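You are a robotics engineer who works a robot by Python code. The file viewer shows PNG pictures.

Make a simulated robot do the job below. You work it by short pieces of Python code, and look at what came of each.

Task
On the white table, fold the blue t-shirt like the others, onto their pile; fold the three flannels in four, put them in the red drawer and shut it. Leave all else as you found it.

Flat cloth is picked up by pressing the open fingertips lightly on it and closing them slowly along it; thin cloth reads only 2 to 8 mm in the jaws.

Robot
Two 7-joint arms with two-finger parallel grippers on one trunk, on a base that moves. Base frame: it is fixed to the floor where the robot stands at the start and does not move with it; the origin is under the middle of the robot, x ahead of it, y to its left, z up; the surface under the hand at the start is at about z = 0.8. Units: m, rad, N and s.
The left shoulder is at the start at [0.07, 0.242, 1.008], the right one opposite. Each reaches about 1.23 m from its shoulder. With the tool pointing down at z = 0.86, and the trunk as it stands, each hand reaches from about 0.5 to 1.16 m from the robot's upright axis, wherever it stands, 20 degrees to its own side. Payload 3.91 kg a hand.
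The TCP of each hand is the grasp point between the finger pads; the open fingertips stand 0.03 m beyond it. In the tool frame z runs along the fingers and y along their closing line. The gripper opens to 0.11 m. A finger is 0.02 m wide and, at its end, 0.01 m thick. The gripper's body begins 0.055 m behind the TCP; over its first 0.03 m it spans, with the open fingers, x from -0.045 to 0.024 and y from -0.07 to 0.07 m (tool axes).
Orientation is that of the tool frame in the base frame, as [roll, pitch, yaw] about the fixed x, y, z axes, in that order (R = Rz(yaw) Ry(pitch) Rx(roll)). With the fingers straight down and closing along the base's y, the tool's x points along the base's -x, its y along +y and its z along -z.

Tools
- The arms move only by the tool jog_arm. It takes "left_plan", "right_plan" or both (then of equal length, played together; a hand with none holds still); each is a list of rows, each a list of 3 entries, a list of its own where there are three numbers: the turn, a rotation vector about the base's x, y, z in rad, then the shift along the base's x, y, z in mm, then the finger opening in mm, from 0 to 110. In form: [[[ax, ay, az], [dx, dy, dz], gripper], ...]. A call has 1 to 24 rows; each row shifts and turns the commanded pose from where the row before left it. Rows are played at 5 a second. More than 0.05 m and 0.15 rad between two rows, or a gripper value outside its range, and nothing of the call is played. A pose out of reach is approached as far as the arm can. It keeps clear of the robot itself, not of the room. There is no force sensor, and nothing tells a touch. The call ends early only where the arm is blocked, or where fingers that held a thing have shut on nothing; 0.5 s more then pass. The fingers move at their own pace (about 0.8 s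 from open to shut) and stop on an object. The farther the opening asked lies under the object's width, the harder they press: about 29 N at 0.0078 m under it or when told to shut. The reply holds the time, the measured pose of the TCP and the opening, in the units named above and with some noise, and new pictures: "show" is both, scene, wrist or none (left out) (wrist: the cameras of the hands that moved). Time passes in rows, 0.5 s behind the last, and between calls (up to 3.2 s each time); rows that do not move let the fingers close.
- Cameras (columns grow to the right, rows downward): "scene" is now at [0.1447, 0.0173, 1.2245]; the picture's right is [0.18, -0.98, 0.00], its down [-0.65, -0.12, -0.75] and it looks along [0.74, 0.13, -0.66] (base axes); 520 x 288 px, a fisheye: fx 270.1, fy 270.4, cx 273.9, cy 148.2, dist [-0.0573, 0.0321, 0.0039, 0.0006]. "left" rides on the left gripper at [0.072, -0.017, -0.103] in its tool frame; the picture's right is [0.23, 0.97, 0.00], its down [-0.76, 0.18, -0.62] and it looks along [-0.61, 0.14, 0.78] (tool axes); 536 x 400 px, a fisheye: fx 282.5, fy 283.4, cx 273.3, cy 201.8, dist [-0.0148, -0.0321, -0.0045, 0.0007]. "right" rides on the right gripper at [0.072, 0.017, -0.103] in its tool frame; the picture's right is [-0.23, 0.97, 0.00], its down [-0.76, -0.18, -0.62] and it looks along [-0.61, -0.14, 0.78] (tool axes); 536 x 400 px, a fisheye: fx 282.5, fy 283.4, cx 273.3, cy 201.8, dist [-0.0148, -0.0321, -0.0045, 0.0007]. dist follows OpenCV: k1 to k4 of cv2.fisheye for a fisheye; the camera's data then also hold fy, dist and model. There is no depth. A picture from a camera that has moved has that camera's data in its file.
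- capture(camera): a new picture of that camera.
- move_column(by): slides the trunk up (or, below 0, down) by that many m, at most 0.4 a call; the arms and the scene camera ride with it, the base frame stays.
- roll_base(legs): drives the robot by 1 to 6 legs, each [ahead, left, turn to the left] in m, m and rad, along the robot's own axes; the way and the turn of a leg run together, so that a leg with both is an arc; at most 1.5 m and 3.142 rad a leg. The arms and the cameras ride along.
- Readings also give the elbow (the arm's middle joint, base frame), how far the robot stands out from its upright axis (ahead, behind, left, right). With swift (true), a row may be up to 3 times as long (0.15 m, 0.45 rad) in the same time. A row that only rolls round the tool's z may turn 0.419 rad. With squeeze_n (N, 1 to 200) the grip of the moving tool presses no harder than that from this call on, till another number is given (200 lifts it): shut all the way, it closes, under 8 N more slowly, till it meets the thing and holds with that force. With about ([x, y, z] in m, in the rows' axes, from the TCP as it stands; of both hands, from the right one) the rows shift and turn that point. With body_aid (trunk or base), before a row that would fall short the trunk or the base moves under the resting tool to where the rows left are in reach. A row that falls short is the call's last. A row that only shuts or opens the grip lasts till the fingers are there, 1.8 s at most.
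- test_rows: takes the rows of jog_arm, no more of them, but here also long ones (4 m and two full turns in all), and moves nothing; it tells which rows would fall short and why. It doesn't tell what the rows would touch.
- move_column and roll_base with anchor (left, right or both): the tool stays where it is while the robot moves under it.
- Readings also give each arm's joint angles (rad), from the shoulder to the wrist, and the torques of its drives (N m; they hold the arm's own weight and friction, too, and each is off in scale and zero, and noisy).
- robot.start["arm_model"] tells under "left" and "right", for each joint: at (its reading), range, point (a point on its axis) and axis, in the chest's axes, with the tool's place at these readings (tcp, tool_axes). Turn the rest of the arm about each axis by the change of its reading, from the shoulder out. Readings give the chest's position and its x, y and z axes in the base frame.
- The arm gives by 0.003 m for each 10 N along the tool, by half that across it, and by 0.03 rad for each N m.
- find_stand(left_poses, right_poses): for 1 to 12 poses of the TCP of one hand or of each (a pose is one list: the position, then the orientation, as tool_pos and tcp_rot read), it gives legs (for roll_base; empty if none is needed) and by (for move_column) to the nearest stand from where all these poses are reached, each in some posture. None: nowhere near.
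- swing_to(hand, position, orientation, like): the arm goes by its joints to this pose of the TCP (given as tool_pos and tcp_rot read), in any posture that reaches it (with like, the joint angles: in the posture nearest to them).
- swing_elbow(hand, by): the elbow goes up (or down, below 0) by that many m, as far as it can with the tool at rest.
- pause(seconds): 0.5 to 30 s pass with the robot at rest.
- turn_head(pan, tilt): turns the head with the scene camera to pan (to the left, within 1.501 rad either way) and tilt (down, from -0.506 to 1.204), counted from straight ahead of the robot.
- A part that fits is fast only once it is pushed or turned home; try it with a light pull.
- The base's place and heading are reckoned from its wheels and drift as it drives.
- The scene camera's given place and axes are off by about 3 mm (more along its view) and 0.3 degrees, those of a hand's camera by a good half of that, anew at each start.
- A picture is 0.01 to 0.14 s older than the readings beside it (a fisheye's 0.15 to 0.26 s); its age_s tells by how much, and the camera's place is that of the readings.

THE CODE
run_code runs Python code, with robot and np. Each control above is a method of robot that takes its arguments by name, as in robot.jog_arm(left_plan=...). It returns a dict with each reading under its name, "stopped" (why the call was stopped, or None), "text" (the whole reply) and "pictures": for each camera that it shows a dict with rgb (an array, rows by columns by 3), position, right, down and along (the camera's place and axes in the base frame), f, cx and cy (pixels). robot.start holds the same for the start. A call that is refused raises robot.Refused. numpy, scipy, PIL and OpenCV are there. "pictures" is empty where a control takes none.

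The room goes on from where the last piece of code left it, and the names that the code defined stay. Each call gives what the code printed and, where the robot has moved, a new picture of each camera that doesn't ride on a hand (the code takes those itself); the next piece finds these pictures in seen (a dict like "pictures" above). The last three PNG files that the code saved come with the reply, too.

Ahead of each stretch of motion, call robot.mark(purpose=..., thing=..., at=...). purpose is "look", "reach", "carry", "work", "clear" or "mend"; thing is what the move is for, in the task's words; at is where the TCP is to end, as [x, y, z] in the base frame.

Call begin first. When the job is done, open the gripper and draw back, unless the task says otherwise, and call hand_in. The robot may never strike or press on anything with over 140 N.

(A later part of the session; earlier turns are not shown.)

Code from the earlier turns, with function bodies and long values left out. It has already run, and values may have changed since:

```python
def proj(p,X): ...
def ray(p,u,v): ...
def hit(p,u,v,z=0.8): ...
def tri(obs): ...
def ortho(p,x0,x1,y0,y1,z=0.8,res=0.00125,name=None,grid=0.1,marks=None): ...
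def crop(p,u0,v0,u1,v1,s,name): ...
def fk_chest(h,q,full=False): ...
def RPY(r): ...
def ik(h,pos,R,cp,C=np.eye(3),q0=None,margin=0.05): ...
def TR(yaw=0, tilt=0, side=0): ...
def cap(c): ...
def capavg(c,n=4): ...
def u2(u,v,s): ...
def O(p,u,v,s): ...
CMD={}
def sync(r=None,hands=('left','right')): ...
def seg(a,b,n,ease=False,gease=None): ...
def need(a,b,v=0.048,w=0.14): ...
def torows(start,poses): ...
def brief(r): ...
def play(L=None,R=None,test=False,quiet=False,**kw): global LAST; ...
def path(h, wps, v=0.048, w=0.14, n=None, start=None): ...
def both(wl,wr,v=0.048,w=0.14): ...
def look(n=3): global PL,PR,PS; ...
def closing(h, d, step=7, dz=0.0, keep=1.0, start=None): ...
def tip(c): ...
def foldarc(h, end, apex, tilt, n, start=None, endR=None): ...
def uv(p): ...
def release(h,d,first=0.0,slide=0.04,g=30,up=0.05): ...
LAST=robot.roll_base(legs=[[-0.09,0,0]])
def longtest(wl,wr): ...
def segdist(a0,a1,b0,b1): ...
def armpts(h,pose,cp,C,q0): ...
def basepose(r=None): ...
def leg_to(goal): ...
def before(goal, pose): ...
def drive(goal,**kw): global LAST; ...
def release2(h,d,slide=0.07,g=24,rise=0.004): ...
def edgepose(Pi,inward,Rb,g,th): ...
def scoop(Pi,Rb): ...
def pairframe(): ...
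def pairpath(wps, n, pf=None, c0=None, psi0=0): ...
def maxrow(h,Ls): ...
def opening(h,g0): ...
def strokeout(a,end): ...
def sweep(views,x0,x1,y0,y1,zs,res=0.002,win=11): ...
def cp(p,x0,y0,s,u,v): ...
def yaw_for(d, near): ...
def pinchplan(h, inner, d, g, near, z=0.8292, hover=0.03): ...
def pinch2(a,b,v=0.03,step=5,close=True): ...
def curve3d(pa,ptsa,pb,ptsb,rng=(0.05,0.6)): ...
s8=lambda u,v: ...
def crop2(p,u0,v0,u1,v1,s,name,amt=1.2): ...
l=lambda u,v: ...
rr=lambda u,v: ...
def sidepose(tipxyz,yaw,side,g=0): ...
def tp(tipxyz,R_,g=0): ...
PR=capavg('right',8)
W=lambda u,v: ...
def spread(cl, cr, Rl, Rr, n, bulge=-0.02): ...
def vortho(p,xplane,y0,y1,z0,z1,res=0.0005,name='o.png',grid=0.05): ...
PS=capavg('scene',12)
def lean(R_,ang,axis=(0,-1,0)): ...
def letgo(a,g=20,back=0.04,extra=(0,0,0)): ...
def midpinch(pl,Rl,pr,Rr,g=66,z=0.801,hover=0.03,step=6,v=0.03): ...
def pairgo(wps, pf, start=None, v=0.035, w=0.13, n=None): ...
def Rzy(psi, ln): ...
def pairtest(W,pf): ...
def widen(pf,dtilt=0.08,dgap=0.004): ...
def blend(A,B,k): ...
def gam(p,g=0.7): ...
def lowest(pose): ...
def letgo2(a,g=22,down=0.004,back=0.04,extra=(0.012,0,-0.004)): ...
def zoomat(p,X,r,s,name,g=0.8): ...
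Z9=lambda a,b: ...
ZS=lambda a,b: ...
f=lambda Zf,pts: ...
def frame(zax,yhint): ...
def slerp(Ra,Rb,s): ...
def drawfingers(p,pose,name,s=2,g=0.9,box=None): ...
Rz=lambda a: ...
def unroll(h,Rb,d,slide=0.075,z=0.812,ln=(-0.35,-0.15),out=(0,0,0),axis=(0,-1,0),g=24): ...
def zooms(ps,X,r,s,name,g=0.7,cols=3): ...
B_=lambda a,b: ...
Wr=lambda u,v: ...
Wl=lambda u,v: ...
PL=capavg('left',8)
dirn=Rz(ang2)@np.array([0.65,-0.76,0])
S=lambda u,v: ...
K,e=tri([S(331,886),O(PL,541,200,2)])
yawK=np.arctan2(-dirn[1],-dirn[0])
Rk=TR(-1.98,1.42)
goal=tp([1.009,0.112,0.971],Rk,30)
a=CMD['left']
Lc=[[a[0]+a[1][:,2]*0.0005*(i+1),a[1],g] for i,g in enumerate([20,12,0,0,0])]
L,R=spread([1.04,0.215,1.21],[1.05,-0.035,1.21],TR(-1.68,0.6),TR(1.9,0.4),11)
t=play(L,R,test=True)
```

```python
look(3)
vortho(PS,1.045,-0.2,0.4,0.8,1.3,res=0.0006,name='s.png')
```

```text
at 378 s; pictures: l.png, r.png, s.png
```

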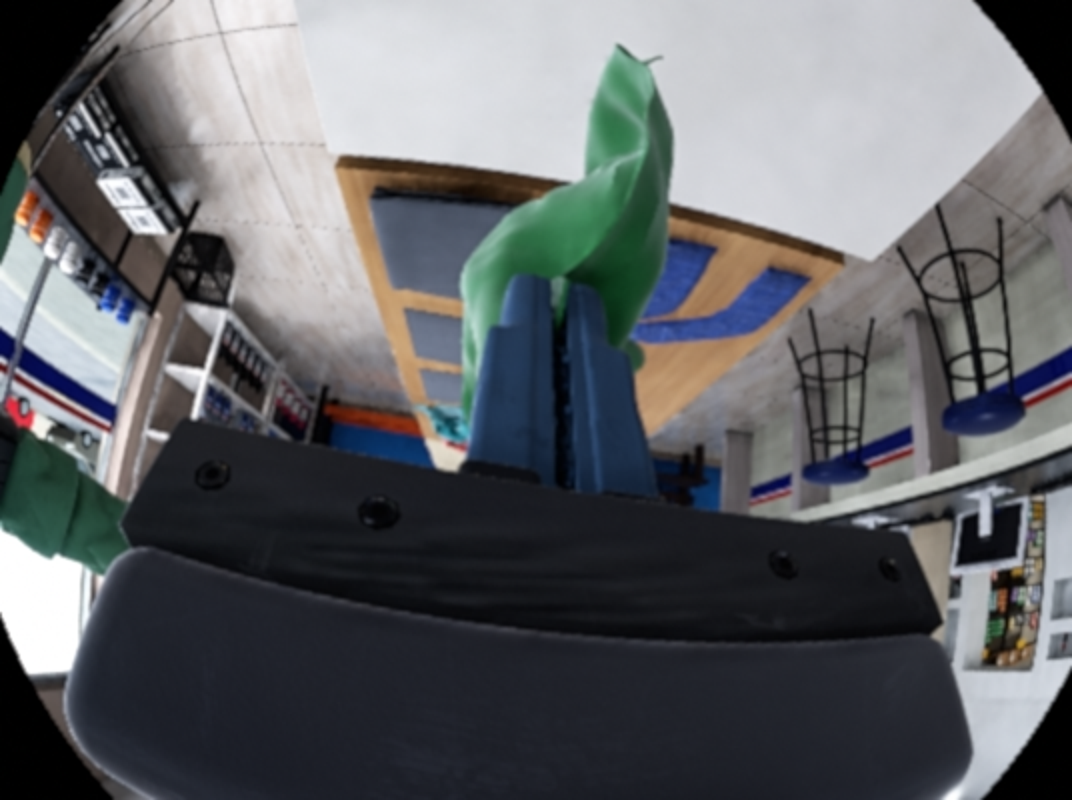

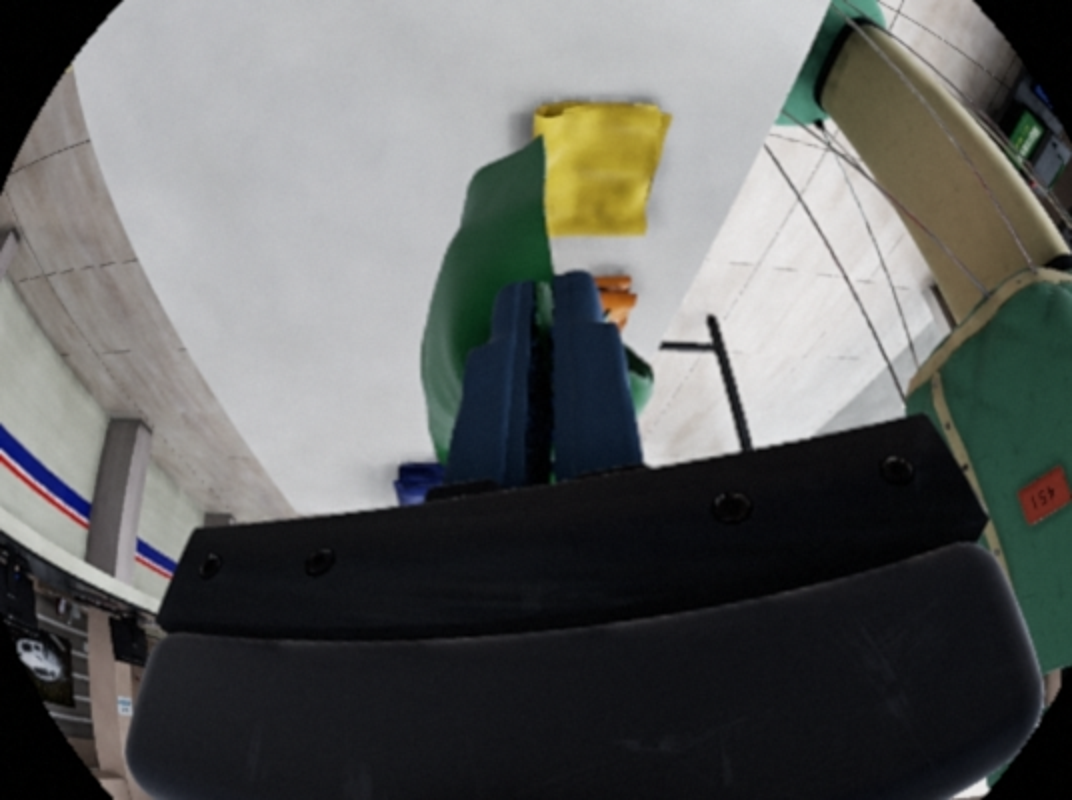

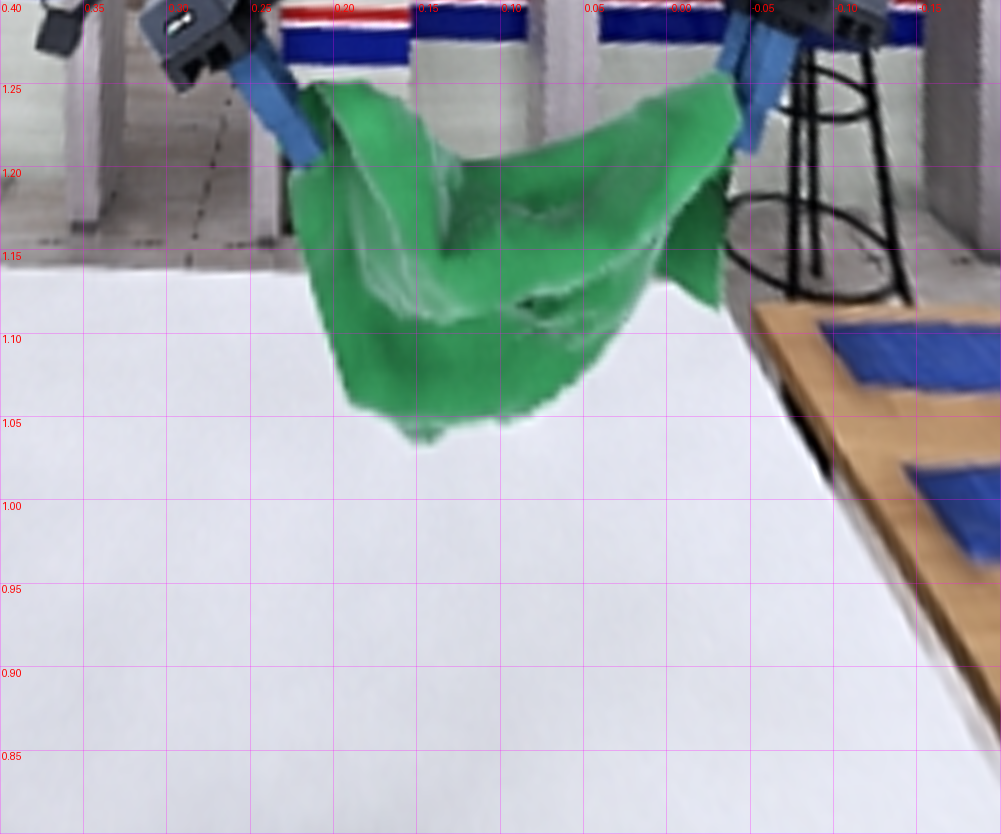

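```python
PS=capavg('scene',6)
crop2(gam(PS,1.0),270,0,420,110,8,'s.png')
crop2(gam(PL,0.8),210,0,370,240,4,'l.png')
crop2(gam(PR,0.7),190,40,350,260,4,'r.png')
```

```text
at 378 s; pictures: s.png, l.png, r.png
```

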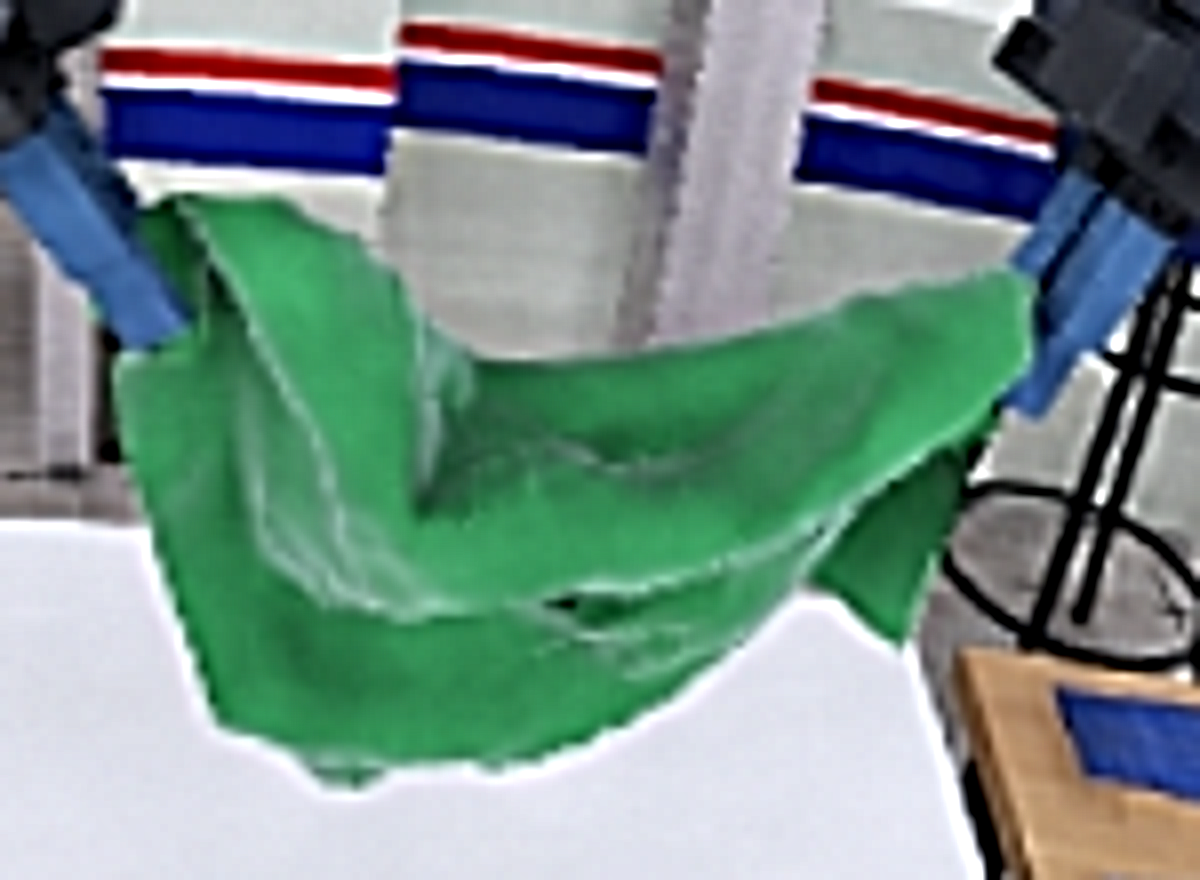

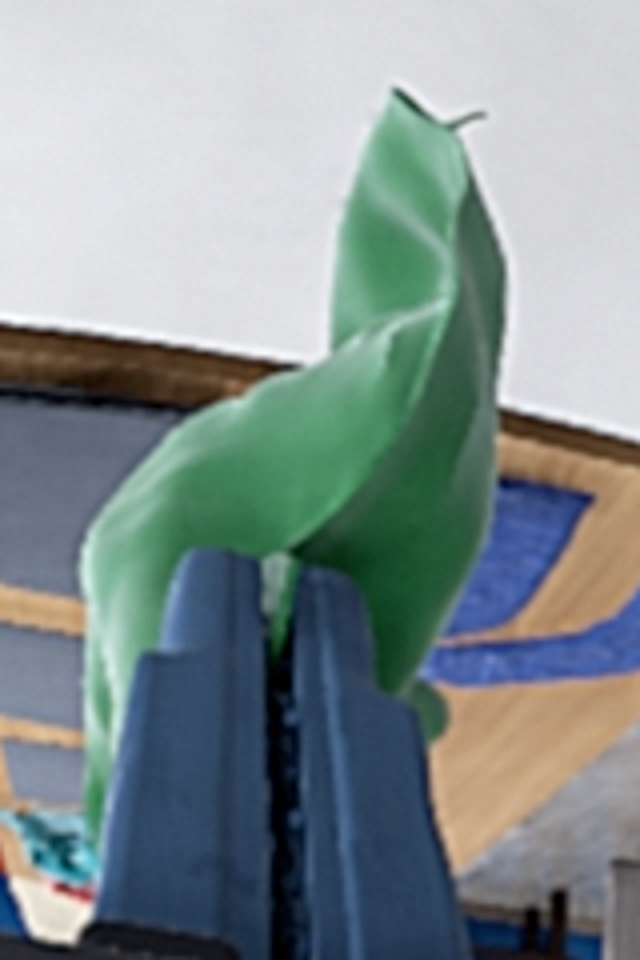

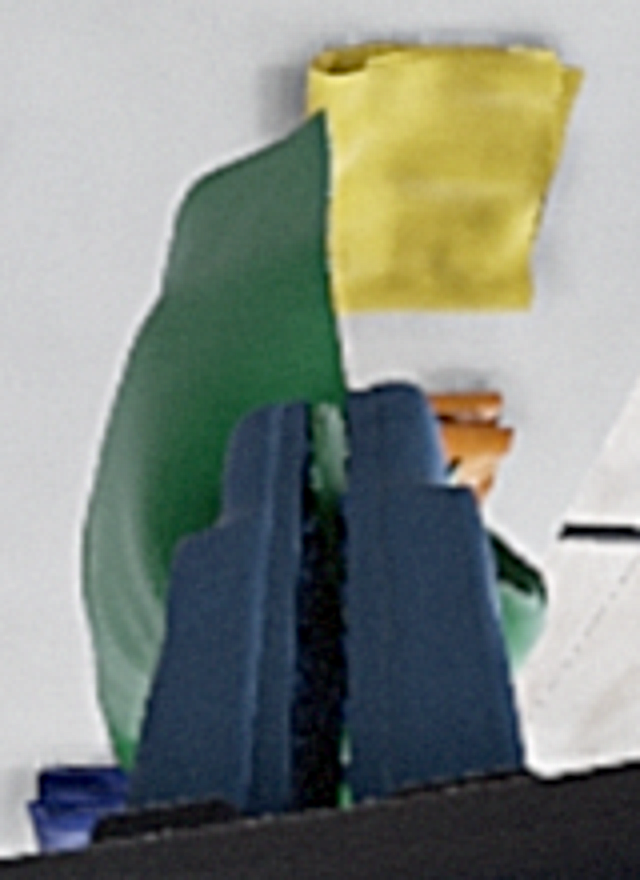

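```python
Lw=[tp([1.07,0.18,1.295],TR(-1.6,0.2),0)]
Rw=[tp([1.06,0.0,1.12],TR(1.75,0.75),0),tp([1.065,0.07,1.04],TR(1.62,1.05),0)]
L,R=both(Lw,Rw,v=0.035)
a=R[-1]
R2=[[a[0]+np.array([0,0.002,-0.002]),a[1],20],[a[0]+np.array([0,0.003,-0.003]),a[1],36]]
R2+=path('right',[tp([1.06,-0.04,1.06],TR(1.57,1.15),40)],v=0.035,start=R2[-1])
R=R+R2; L=L+[L[-1]]*len(R2)
print(len(L),maxrow('left',L),maxrow('right',R))
t=play(L,R,test=True)
if 'every row' in t['text']:
    robot.mark(purpose='work',thing='green flannel: hang it from its corner',at=list(map(float,L[-1][0])))
    play(L,R)
```

```text
13 (np.float64(16.6), np.float64(0.065)) (np.float64(32.3), np.float64(0.122))
every row is in reach
left [1.0696, 0.1855, 1.3226] err mm [-0.6 -0.5 -1.8] rad [0.001 0.002 0.001] grip 0.0018 q [2.47, 0.361, -2.325, 1.834, -0.653, 0.984, 2.48] tau [36.7, 0.0, 12.98, -10.23, 0.64, -0.47, 0.11] elb [0.784, 0.606, 1.695]
right [1.0589, -0.0681, 1.0725] err mm [-1.1 -0.7  0.2] rad [-0.     0.001  0.006] grip 0.0402 q [1.328, 1.159, -1.555, 1.868, 2.574, -0.88, -1.443] tau [40.2, 6.92, 17.6, 3.87, 0.94, -0.14, -0.26] elb [0.647, -0.521, 1.248]
t 381.7 stopped None chest [0.3702, 0.2084, 1.3065]
at 382 s; pictures: scene
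```

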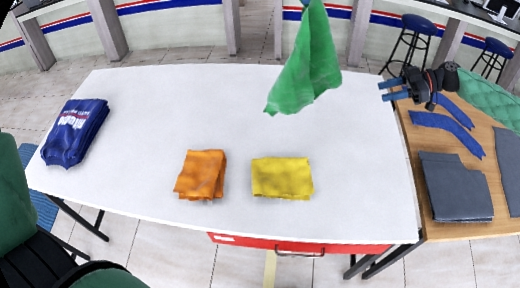

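```python
look(4)
vortho(PS,1.07,-0.15,0.4,0.75,1.35,res=0.0006,name='s.png')
```

```text
at 384 s; pictures: l.png, r.png, s.png
```

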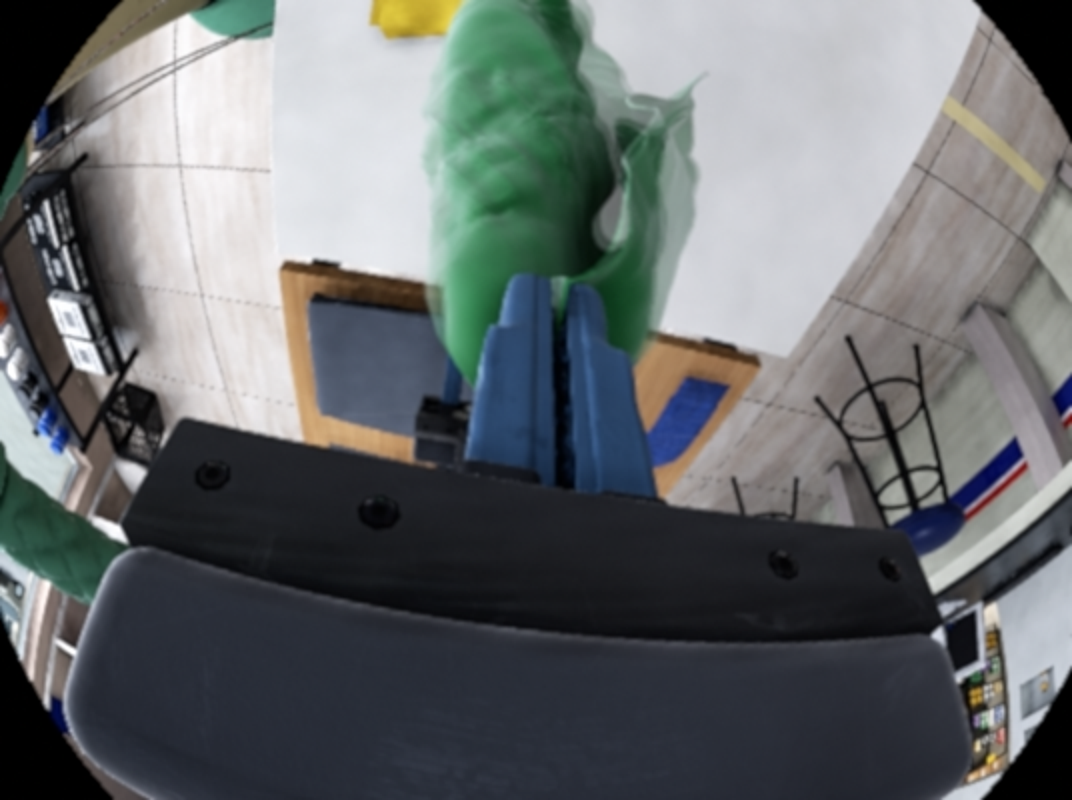

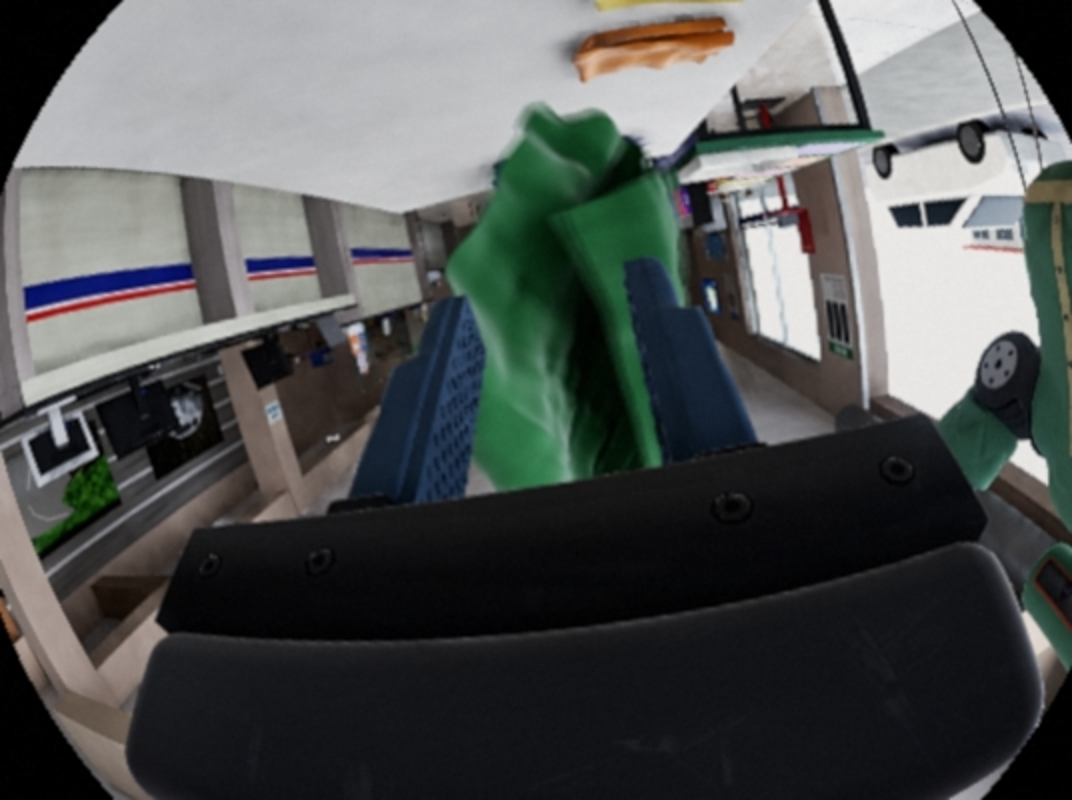

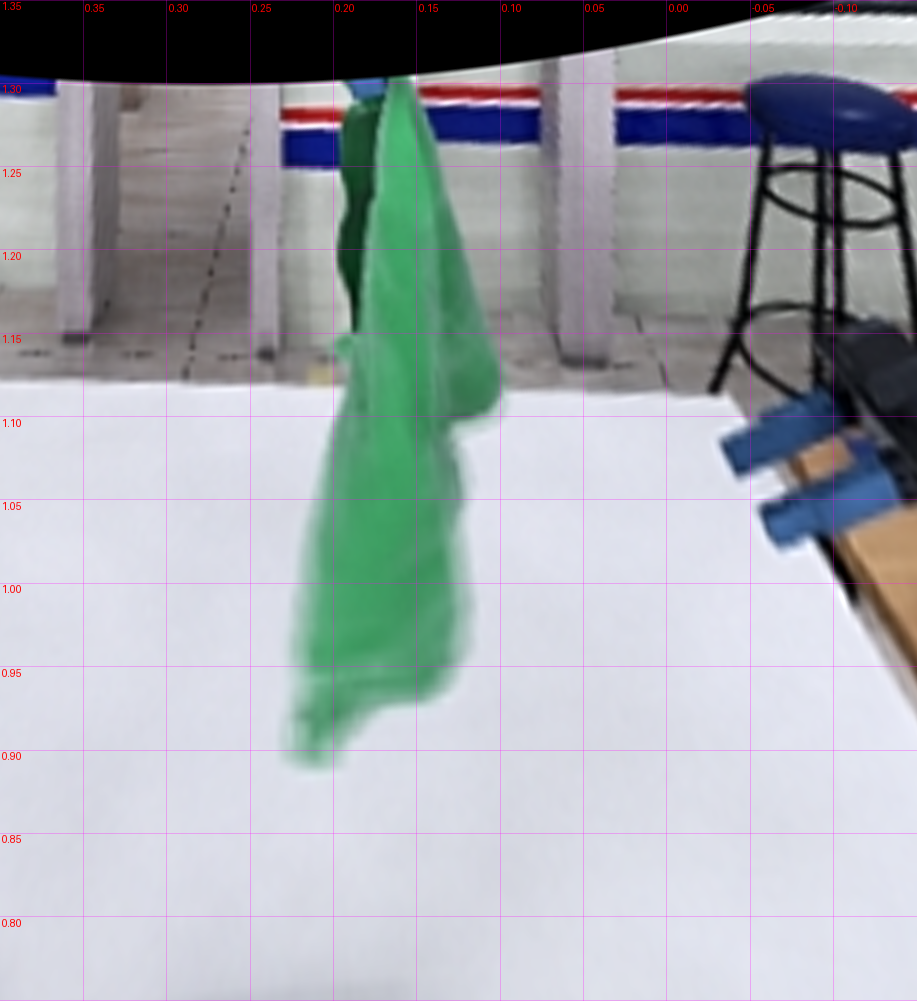

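```python
robot.pause(seconds=1.0)
look(4)
crop2(gam(PS,1.0),255,0,375,135,7,'s.png')
crop2(gam(PL,0.8),190,0,390,200,5,'l.png')
crop2(gam(PR,0.6),200,30,380,260,5,'r.png')
```

```text
at 389 s; pictures: scene, s.png, l.png, r.png
```

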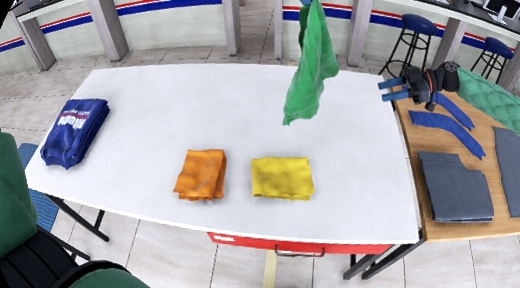

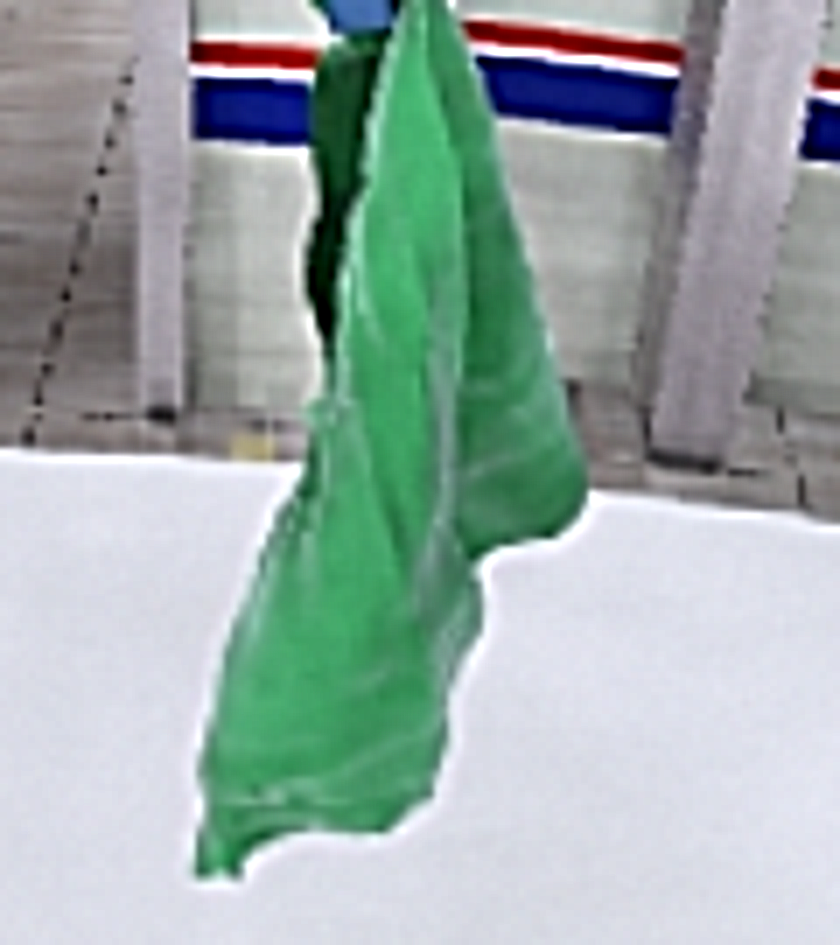

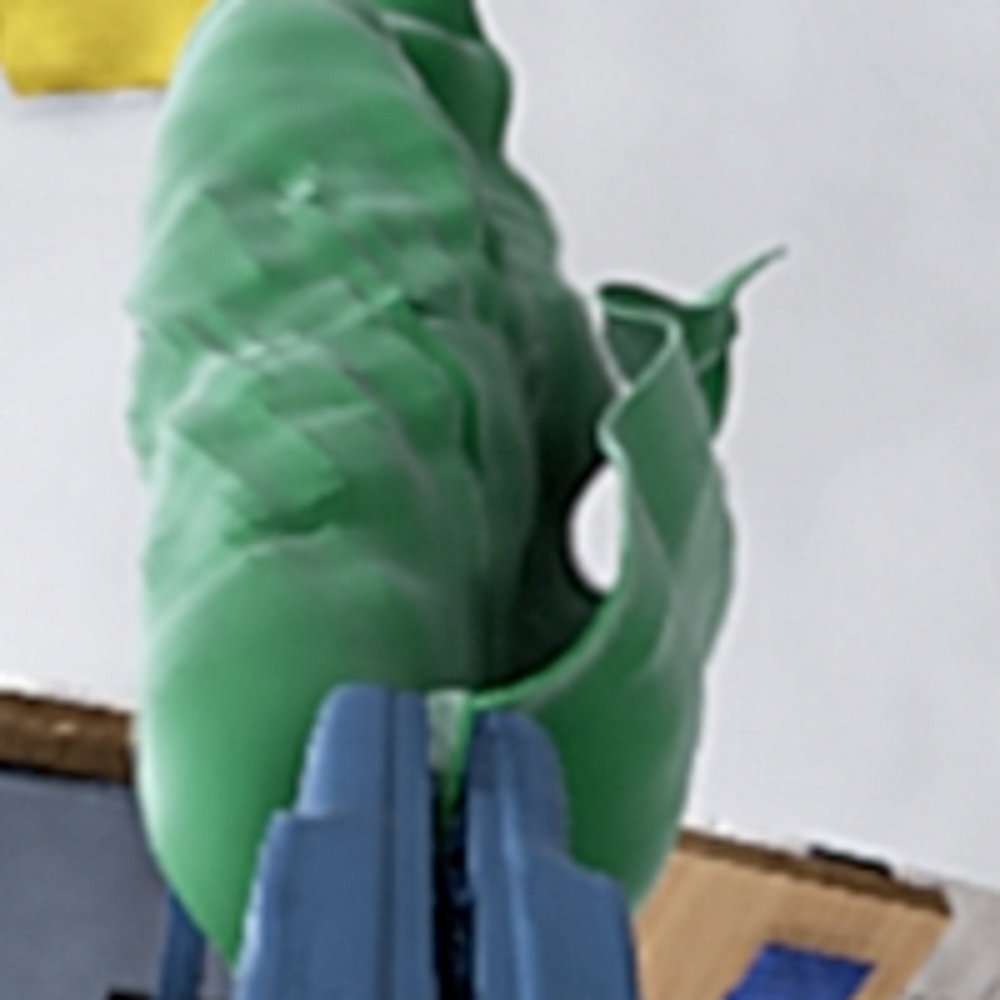

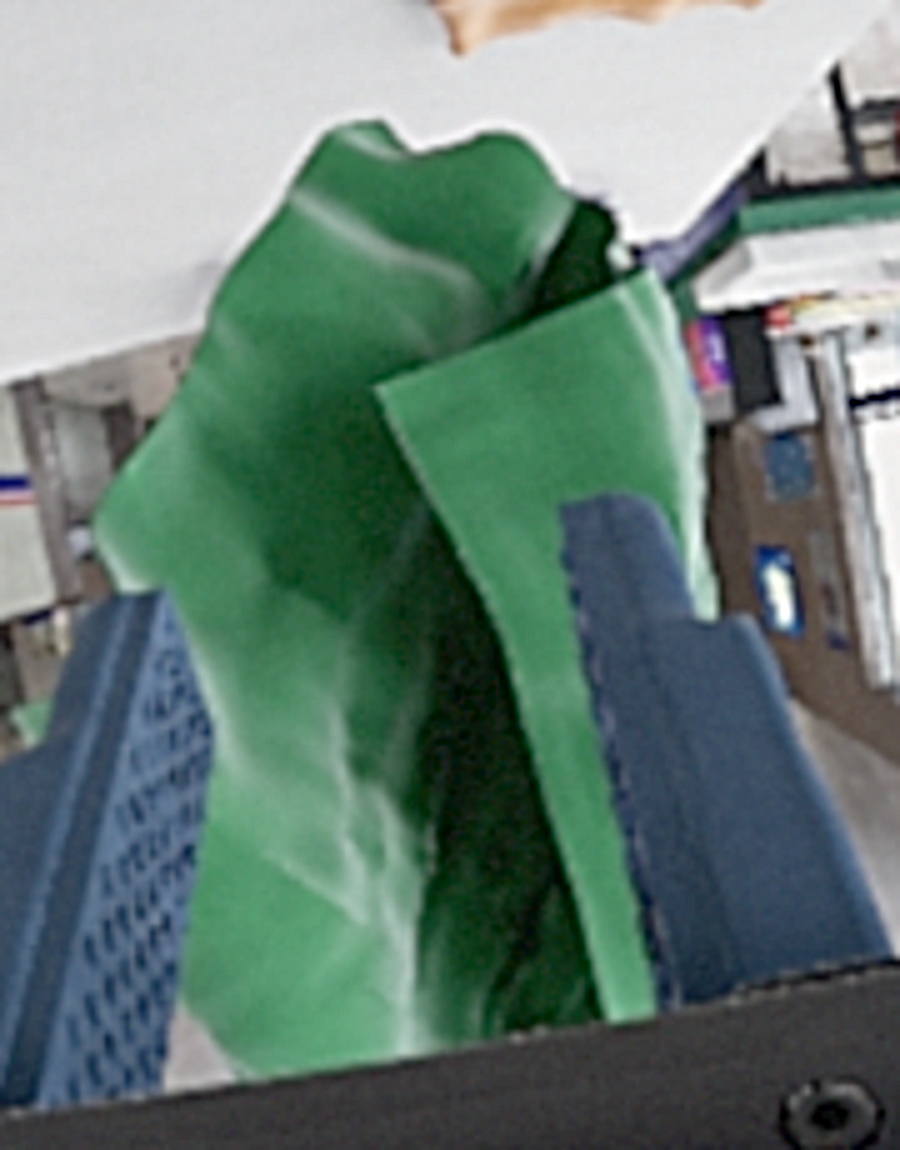

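```python
cS=lambda a,b:cp(PS,255,0,7,a,b); cL=lambda a,b:cp(PL,190,0,5,a,b); cR=lambda a,b:cp(PR,200,30,5,a,b)
Kt=tip(CMD['left'])
for nm,obs in [('A LR',[cL(785,250),cR(10,715)]),('A LS',[cL(785,250),cS(308,405)]),('A LRS',[cL(785,250),cR(10,715),cS(308,405)]),('low',[cS(198,875),cR(340,125)]),('low2',[cS(240,878),cR(382,120)]),('bulge',[cS(588,500),cR(180,1000)]),('b2',[cS(482,600),cR(98,520)])]:
    X,e=tri(obs); print(nm,X.round(3),e,np.linalg.norm(X-Kt).round(3))
# ray for corner B in right cam
for t in np.arange(0.2,0.42,0.02):
    X=PR['position']+t*ray(*cR(378,388)); u=proj(PS,X); v=proj(PL,X); print(round(t,2),X.round(3),np.linalg.norm(X-Kt).round(3),((u-[255,0])*7).round(),((v-[190,0])*5).round())
```

```text
A LR [1.167 0.177 1.071] [array([11.4, 10. ]), array([11.3, -7.8])] 0.244
A LS [1.143 0.189 1.097] [array([-0.3,  2.9]), array([-1.2,  0.3])] 0.211
A LRS [1.169 0.182 1.076] [array([14.4,  8.7]), array([11.9, -4.8]), array([0.9, 1.7])] 0.24
low [1.058 0.224 0.922] [array([-0.4, -3.1]), array([ 3.4, -4.9])] 0.376
low2 [1.046 0.206 0.93 ] [array([-0.3, -2.4]), array([ 2.7, -3.9])] 0.367
bulge [1.11  0.067 1.11 ] [array([ 3.9, -7.5]), array([  8. , -23.3])] 0.221
b2 [1.123 0.108 1.028] [array([ 0.5, -2.8]), array([ 3.2, -7. ])] 0.281
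0.2 [1.056 0.006 1.03 ] 0.317 [742. 698.] [311. 646.]
0.22 [1.058 0.026 1.028] 0.308 [693. 695.] [325. 594.]
0.24 [1.059 0.046 1.027] 0.3 [644. 692.] [339. 540.]
0.26 [1.06  0.066 1.025] 0.293 [595. 690.] [355. 484.]
0.28 [1.062 0.086 1.023] 0.288 [545. 687.] [371. 427.]
0.3 [1.063 0.106 1.021] 0.284 [495. 685.] [388. 367.]
0.32 [1.064 0.126 1.019] 0.281 [445. 683.] [405. 306.]
0.34 [1.065 0.146 1.018] 0.28 [395. 681.] [424. 244.]
0.36 [1.067 0.166 1.016] 0.28 [345. 679.] [443. 182.]
0.38 [1.068 0.185 1.014] 0.281 [295. 678.] [463. 118.]
0.4 [1.069 0.205 1.012] 0.284 [245. 676.] [483.  55.]
at 389 s; pictures: none, as the robot has not moved
```

```python
def rayscan(o,ts,others):
    for t in ts:
        X=o[0]['position']+t*ray(*o); print(round(t,3),X.round(3),np.linalg.norm(X-Kt).round(3),[((proj(p,X)-[u0,v0]+0.5)*s).round() for p,u0,v0,s in others])
oS=(PS,255,0,7);oR=(PR,200,30,5);oL=(PL,190,0,5)
for pt in [(785,250),(602,290),(665,330),(600,435),(570,530)]:
    print(pt); rayscan(cL(*pt),np.arange(0.26,0.46,0.03),[oS,oR])
crop2(gam(PR,0.5),150,100,260,240,8,'r.png')
crop2(gam(PS,1.3),280,30,350,110,12,'s.png',amt=2)
```

```text
(785, 250)
0.26 [1.123 0.212 1.166] 0.143 [array([248., 280.]), array([315., 937.])]
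0.29 [1.13  0.204 1.138] 0.17 [array([266., 334.]), array([265., 861.])]
0.32 [1.138 0.197 1.11 ] 0.197 [array([283., 385.]), array([213., 779.])]
0.35 [1.146 0.189 1.082] 0.226 [array([298., 433.]), array([159., 694.])]
0.38 [1.154 0.181 1.054] 0.255 [array([313., 478.]), array([103., 605.])]
0.41 [1.161 0.174 1.026] 0.284 [array([327., 521.]), array([ 46., 513.])]
0.44 [1.169 0.166 0.998] 0.313 [array([340., 562.]), array([-12., 420.])]
(602, 290)
0.26 [1.094 0.194 1.166] 0.132 [array([295., 322.]), array([403., 936.])]
0.29 [1.098 0.185 1.137] 0.16 [array([317., 382.]), array([365., 854.])]
0.32 [1.103 0.175 1.109] 0.189 [array([338., 438.]), array([324., 766.])]
0.35 [1.107 0.166 1.081] 0.217 [array([358., 492.]), array([279., 671.])]
0.38 [1.111 0.156 1.053] 0.247 [array([377., 543.]), array([232., 570.])]
0.41 [1.116 0.147 1.025] 0.276 [array([394., 592.]), array([183., 465.])]
0.44 [1.12  0.137 0.997] 0.305 [array([410., 638.]), array([132., 356.])]
(665, 330)
0.26 [1.106 0.191 1.169] 0.132 [array([305., 298.]), array([363., 958.])]
0.29 [1.112 0.181 1.141] 0.159 [array([328., 355.]), array([318., 880.])]
0.32 [1.118 0.171 1.114] 0.188 [array([349., 409.]), array([270., 795.])]
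0.35 [1.123 0.161 1.086] 0.217 [array([370., 460.]), array([218., 704.])]
0.38 [1.129 0.151 1.058] 0.246 [array([388., 508.]), array([164., 607.])]
0.41 [1.135 0.141 1.03 ] 0.275 [array([406., 555.]), array([107., 506.])]
0.44 [1.141 0.131 1.003] 0.305 [array([423., 598.]), array([ 48., 400.])]
(600, 435)
0.26 [1.099 0.17  1.176] 0.123 [array([364., 294.]), array([ 386., 1003.])]
0.29 [1.104 0.158 1.149] 0.151 [array([392., 351.]), array([343., 927.])]
0.32 [1.109 0.145 1.122] 0.18 [array([419., 406.]), array([295., 844.])]
0.35 [1.114 0.133 1.095] 0.21 [array([443., 458.]), array([242., 753.])]
0.38 [1.119 0.121 1.069] 0.239 [array([467., 507.]), array([185., 654.])]
0.41 [1.124 0.108 1.042] 0.269 [array([488., 554.]), array([124., 546.])]
0.44 [1.129 0.096 1.015] 0.298 [array([509., 599.]), array([ 60., 431.])]
(570, 530)
0.26 [1.098 0.154 1.184] 0.117 [array([412., 280.]), array([ 394., 1052.])]
0.29 [1.102 0.139 1.158] 0.146 [array([444., 337.]), array([350., 982.])]
0.32 [1.107 0.125 1.132] 0.176 [array([475., 391.]), array([300., 904.])]
0.35 [1.112 0.111 1.106] 0.205 [array([503., 443.]), array([245., 817.])]
0.38 [1.117 0.096 1.08 ] 0.235 [array([530., 492.]), array([184., 719.])]
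0.41 [1.122 0.082 1.054] 0.265 [array([555., 539.]), array([117., 610.])]
0.44 [1.127 0.068 1.028] 0.295 [array([578., 583.]), array([ 44., 491.])]
at 389 s; pictures: r.png, s.png
```

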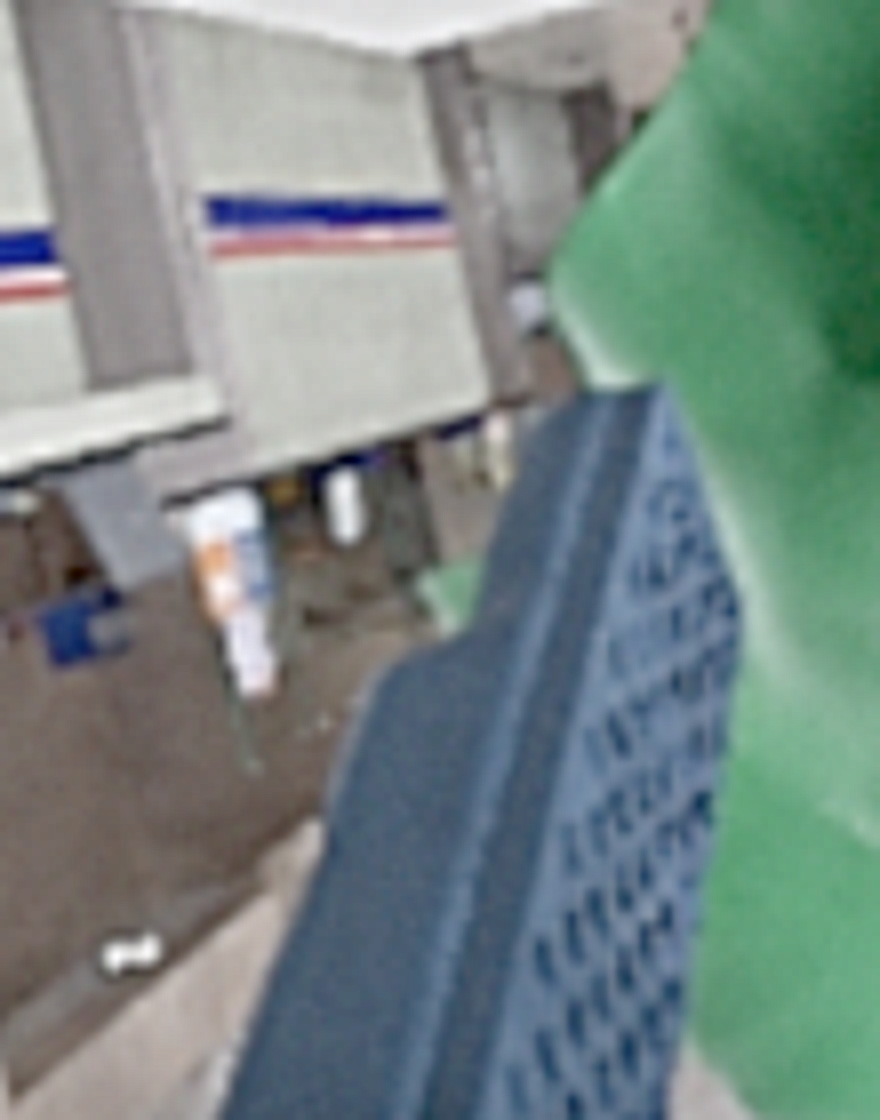

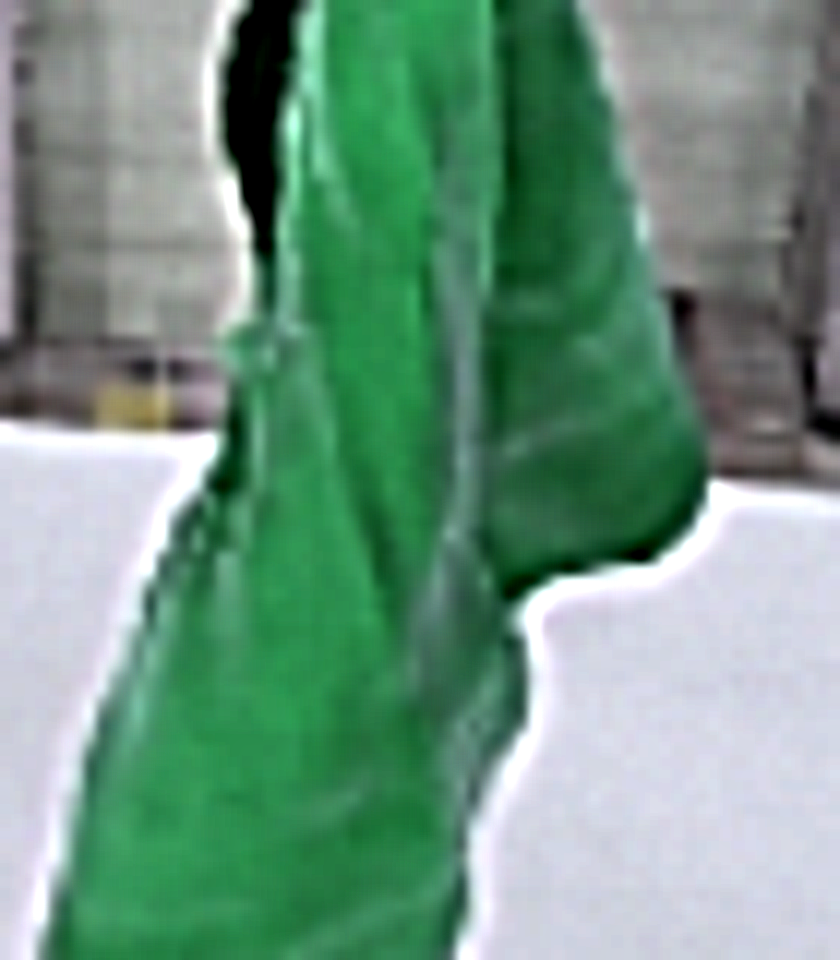

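```python
Kt=np.array([1.09,0.18,1.295])
n=18; L=[]
a=tip(CMD['left'])
for i in range(1,n+1):
    s=i/n; s=0.65*s+0.35*(3*s*s-2*s**3)
    L.append(tp(a+(Kt-a)*s,TR(-1.6-2.15*s,0.2),0))
R=seg(CMD['right'],tp([1.05,-0.04,1.085],TR(1.57,1.15),40),n,ease=True)
print(maxrow('left',L))
t=play(L,R,test=True)
if 'every row' in t['text']:
    robot.mark(purpose='work',thing='green flannel: turn its next corner to the right hand',at=list(map(float,L[-1][0])))
    play(L,R)
```

```text
(np.float64(1.9), np.float64(0.14))
every row is in reach
left [1.0946, 0.177, 1.323] err mm [-0.3  0.4 -1.4] rad [-0.003  0.001  0.002] grip 0.0018 q [2.135, 0.377, -1.929, 1.642, -0.955, 1.585, 0.552] tau [44.88, 1.07, 16.86, -7.3, 0.81, -0.05, 0.1] elb [0.886, 0.604, 1.572]
right [1.0493, -0.0674, 1.0973] err mm [-0.7 -0.   0. ] rad [-0.     0.001  0.006] grip 0.0402 q [1.346, 1.182, -1.536, 1.908, 2.564, -0.883, -1.4] tau [36.99, 8.45, 18.66, 3.71, 0.89, -0.22, 0.01] elb [0.637, -0.526, 1.256]
t 393.6 stopped None chest [0.3713, 0.2084, 1.3071]
at 394 s; pictures: scene
```

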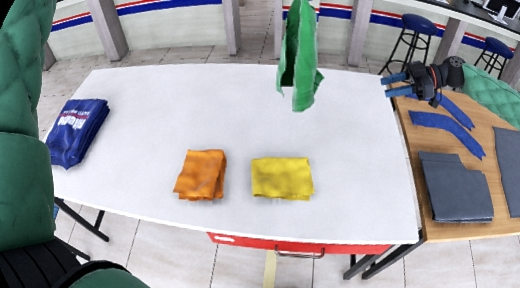

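```python
look(4)
crop2(gam(PS,1.0),255,0,375,135,7,'s.png')
crop2(gam(PL,0.8),190,0,390,200,5,'l.png')
crop2(gam(PR,0.6),180,10,380,240,5,'r.png')
```

```text
at 395 s; pictures: s.png, l.png, r.png
```

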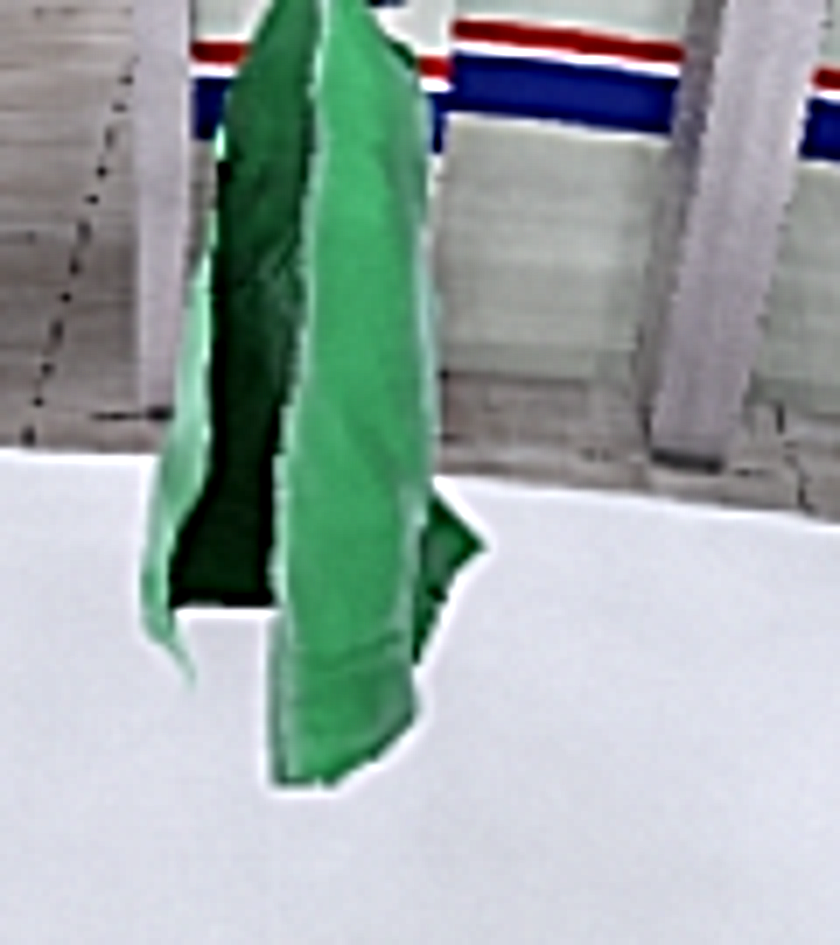

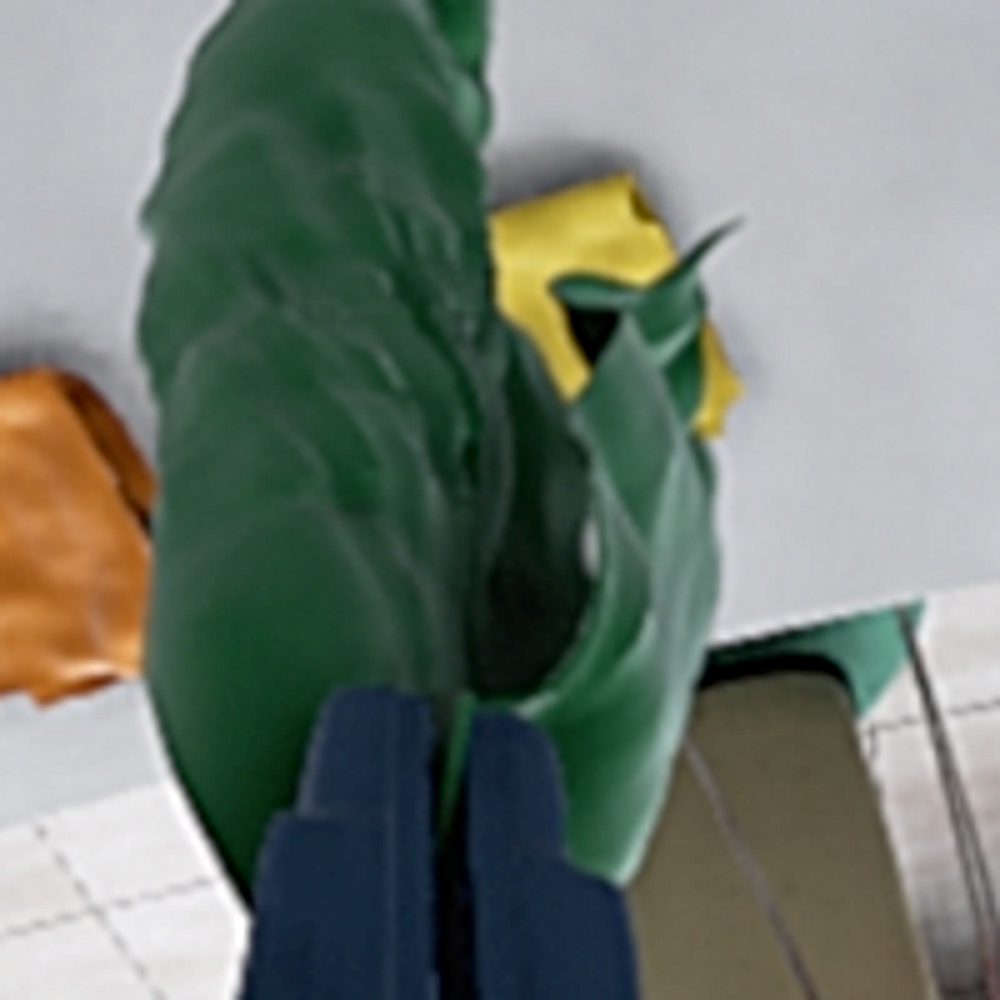

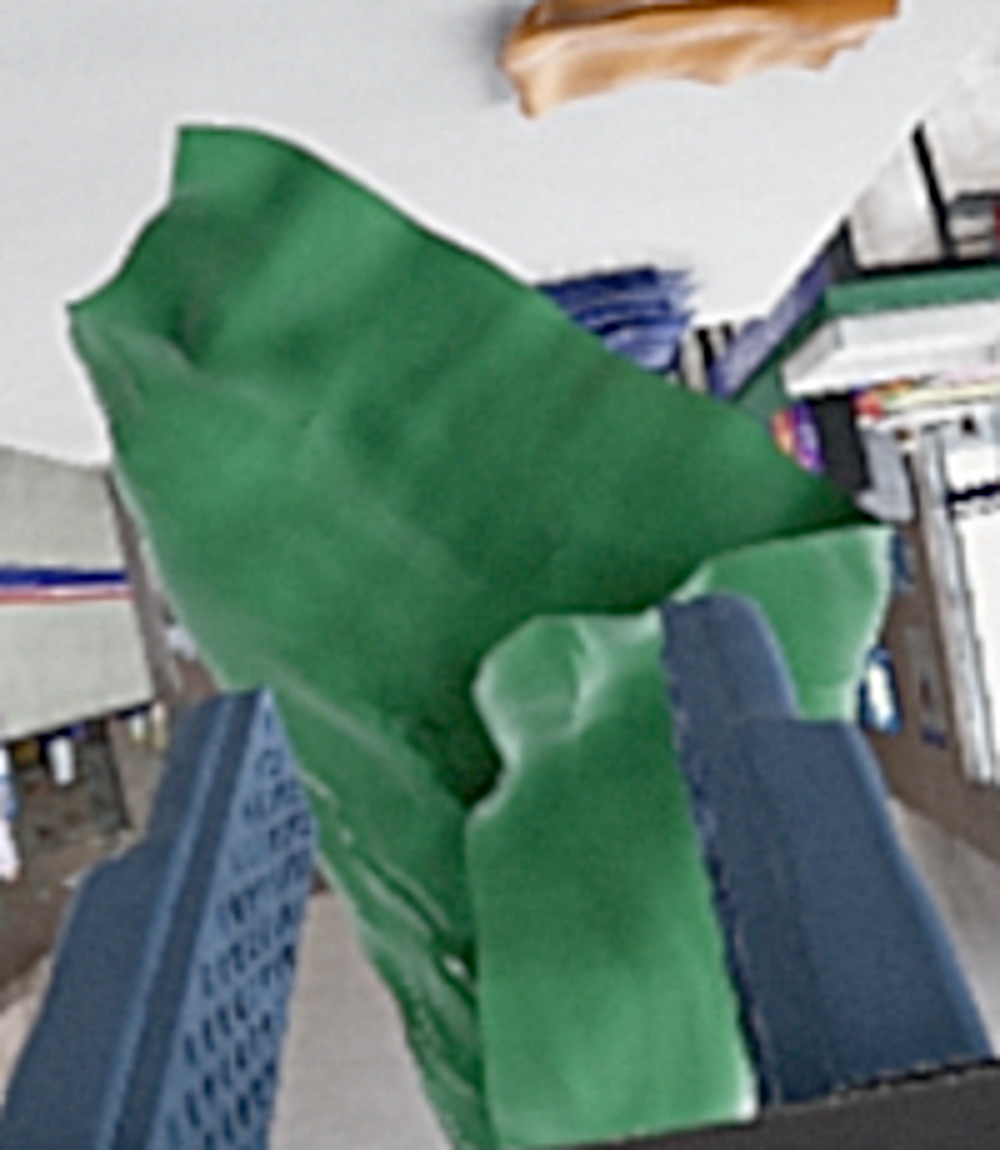

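```python
look(4)
crop2(gam(PS,1.0),255,0,375,135,7,'s.png')
crop2(gam(PL,0.6),280,20,360,120,10,'l.png')
crop2(gam(PR,0.7),250,100,350,210,10,'r.png')
cS=lambda a,b:cp(PS,255,0,7,a,b); cL=lambda a,b:cp(PL,280,20,10,a,b); cR=lambda a,b:cp(PR,250,100,10,a,b)
oS=(PS,255,0,7);oR=(PR,250,100,10);oL=(PL,280,20,10)
rayscan(cL(584,236),np.arange(0.32,0.44,0.015),[oS,oR])
```

```text
0.32 [1.075 0.119 1.108] 0.197 [array([490., 494.]), array([191., 670.])]
0.335 [1.07  0.118 1.094] 0.211 [array([489., 531.]), array([207., 538.])]
0.35 [1.065 0.117 1.08 ] 0.226 [array([488., 569.]), array([222., 405.])]
0.365 [1.06  0.116 1.066] 0.24 [array([487., 606.]), array([238., 270.])]
0.38 [1.055 0.115 1.051] 0.254 [array([486., 643.]), array([255., 134.])]
0.395 [1.05  0.114 1.037] 0.269 [array([484., 679.]), array([271.,  -1.])]
0.41 [1.045 0.114 1.023] 0.283 [array([483., 714.]), array([ 287., -136.])]
0.425 [1.04  0.113 1.009] 0.298 [array([482., 750.]), array([ 304., -269.])]
at 395 s; pictures: s.png, l.png, r.png
```

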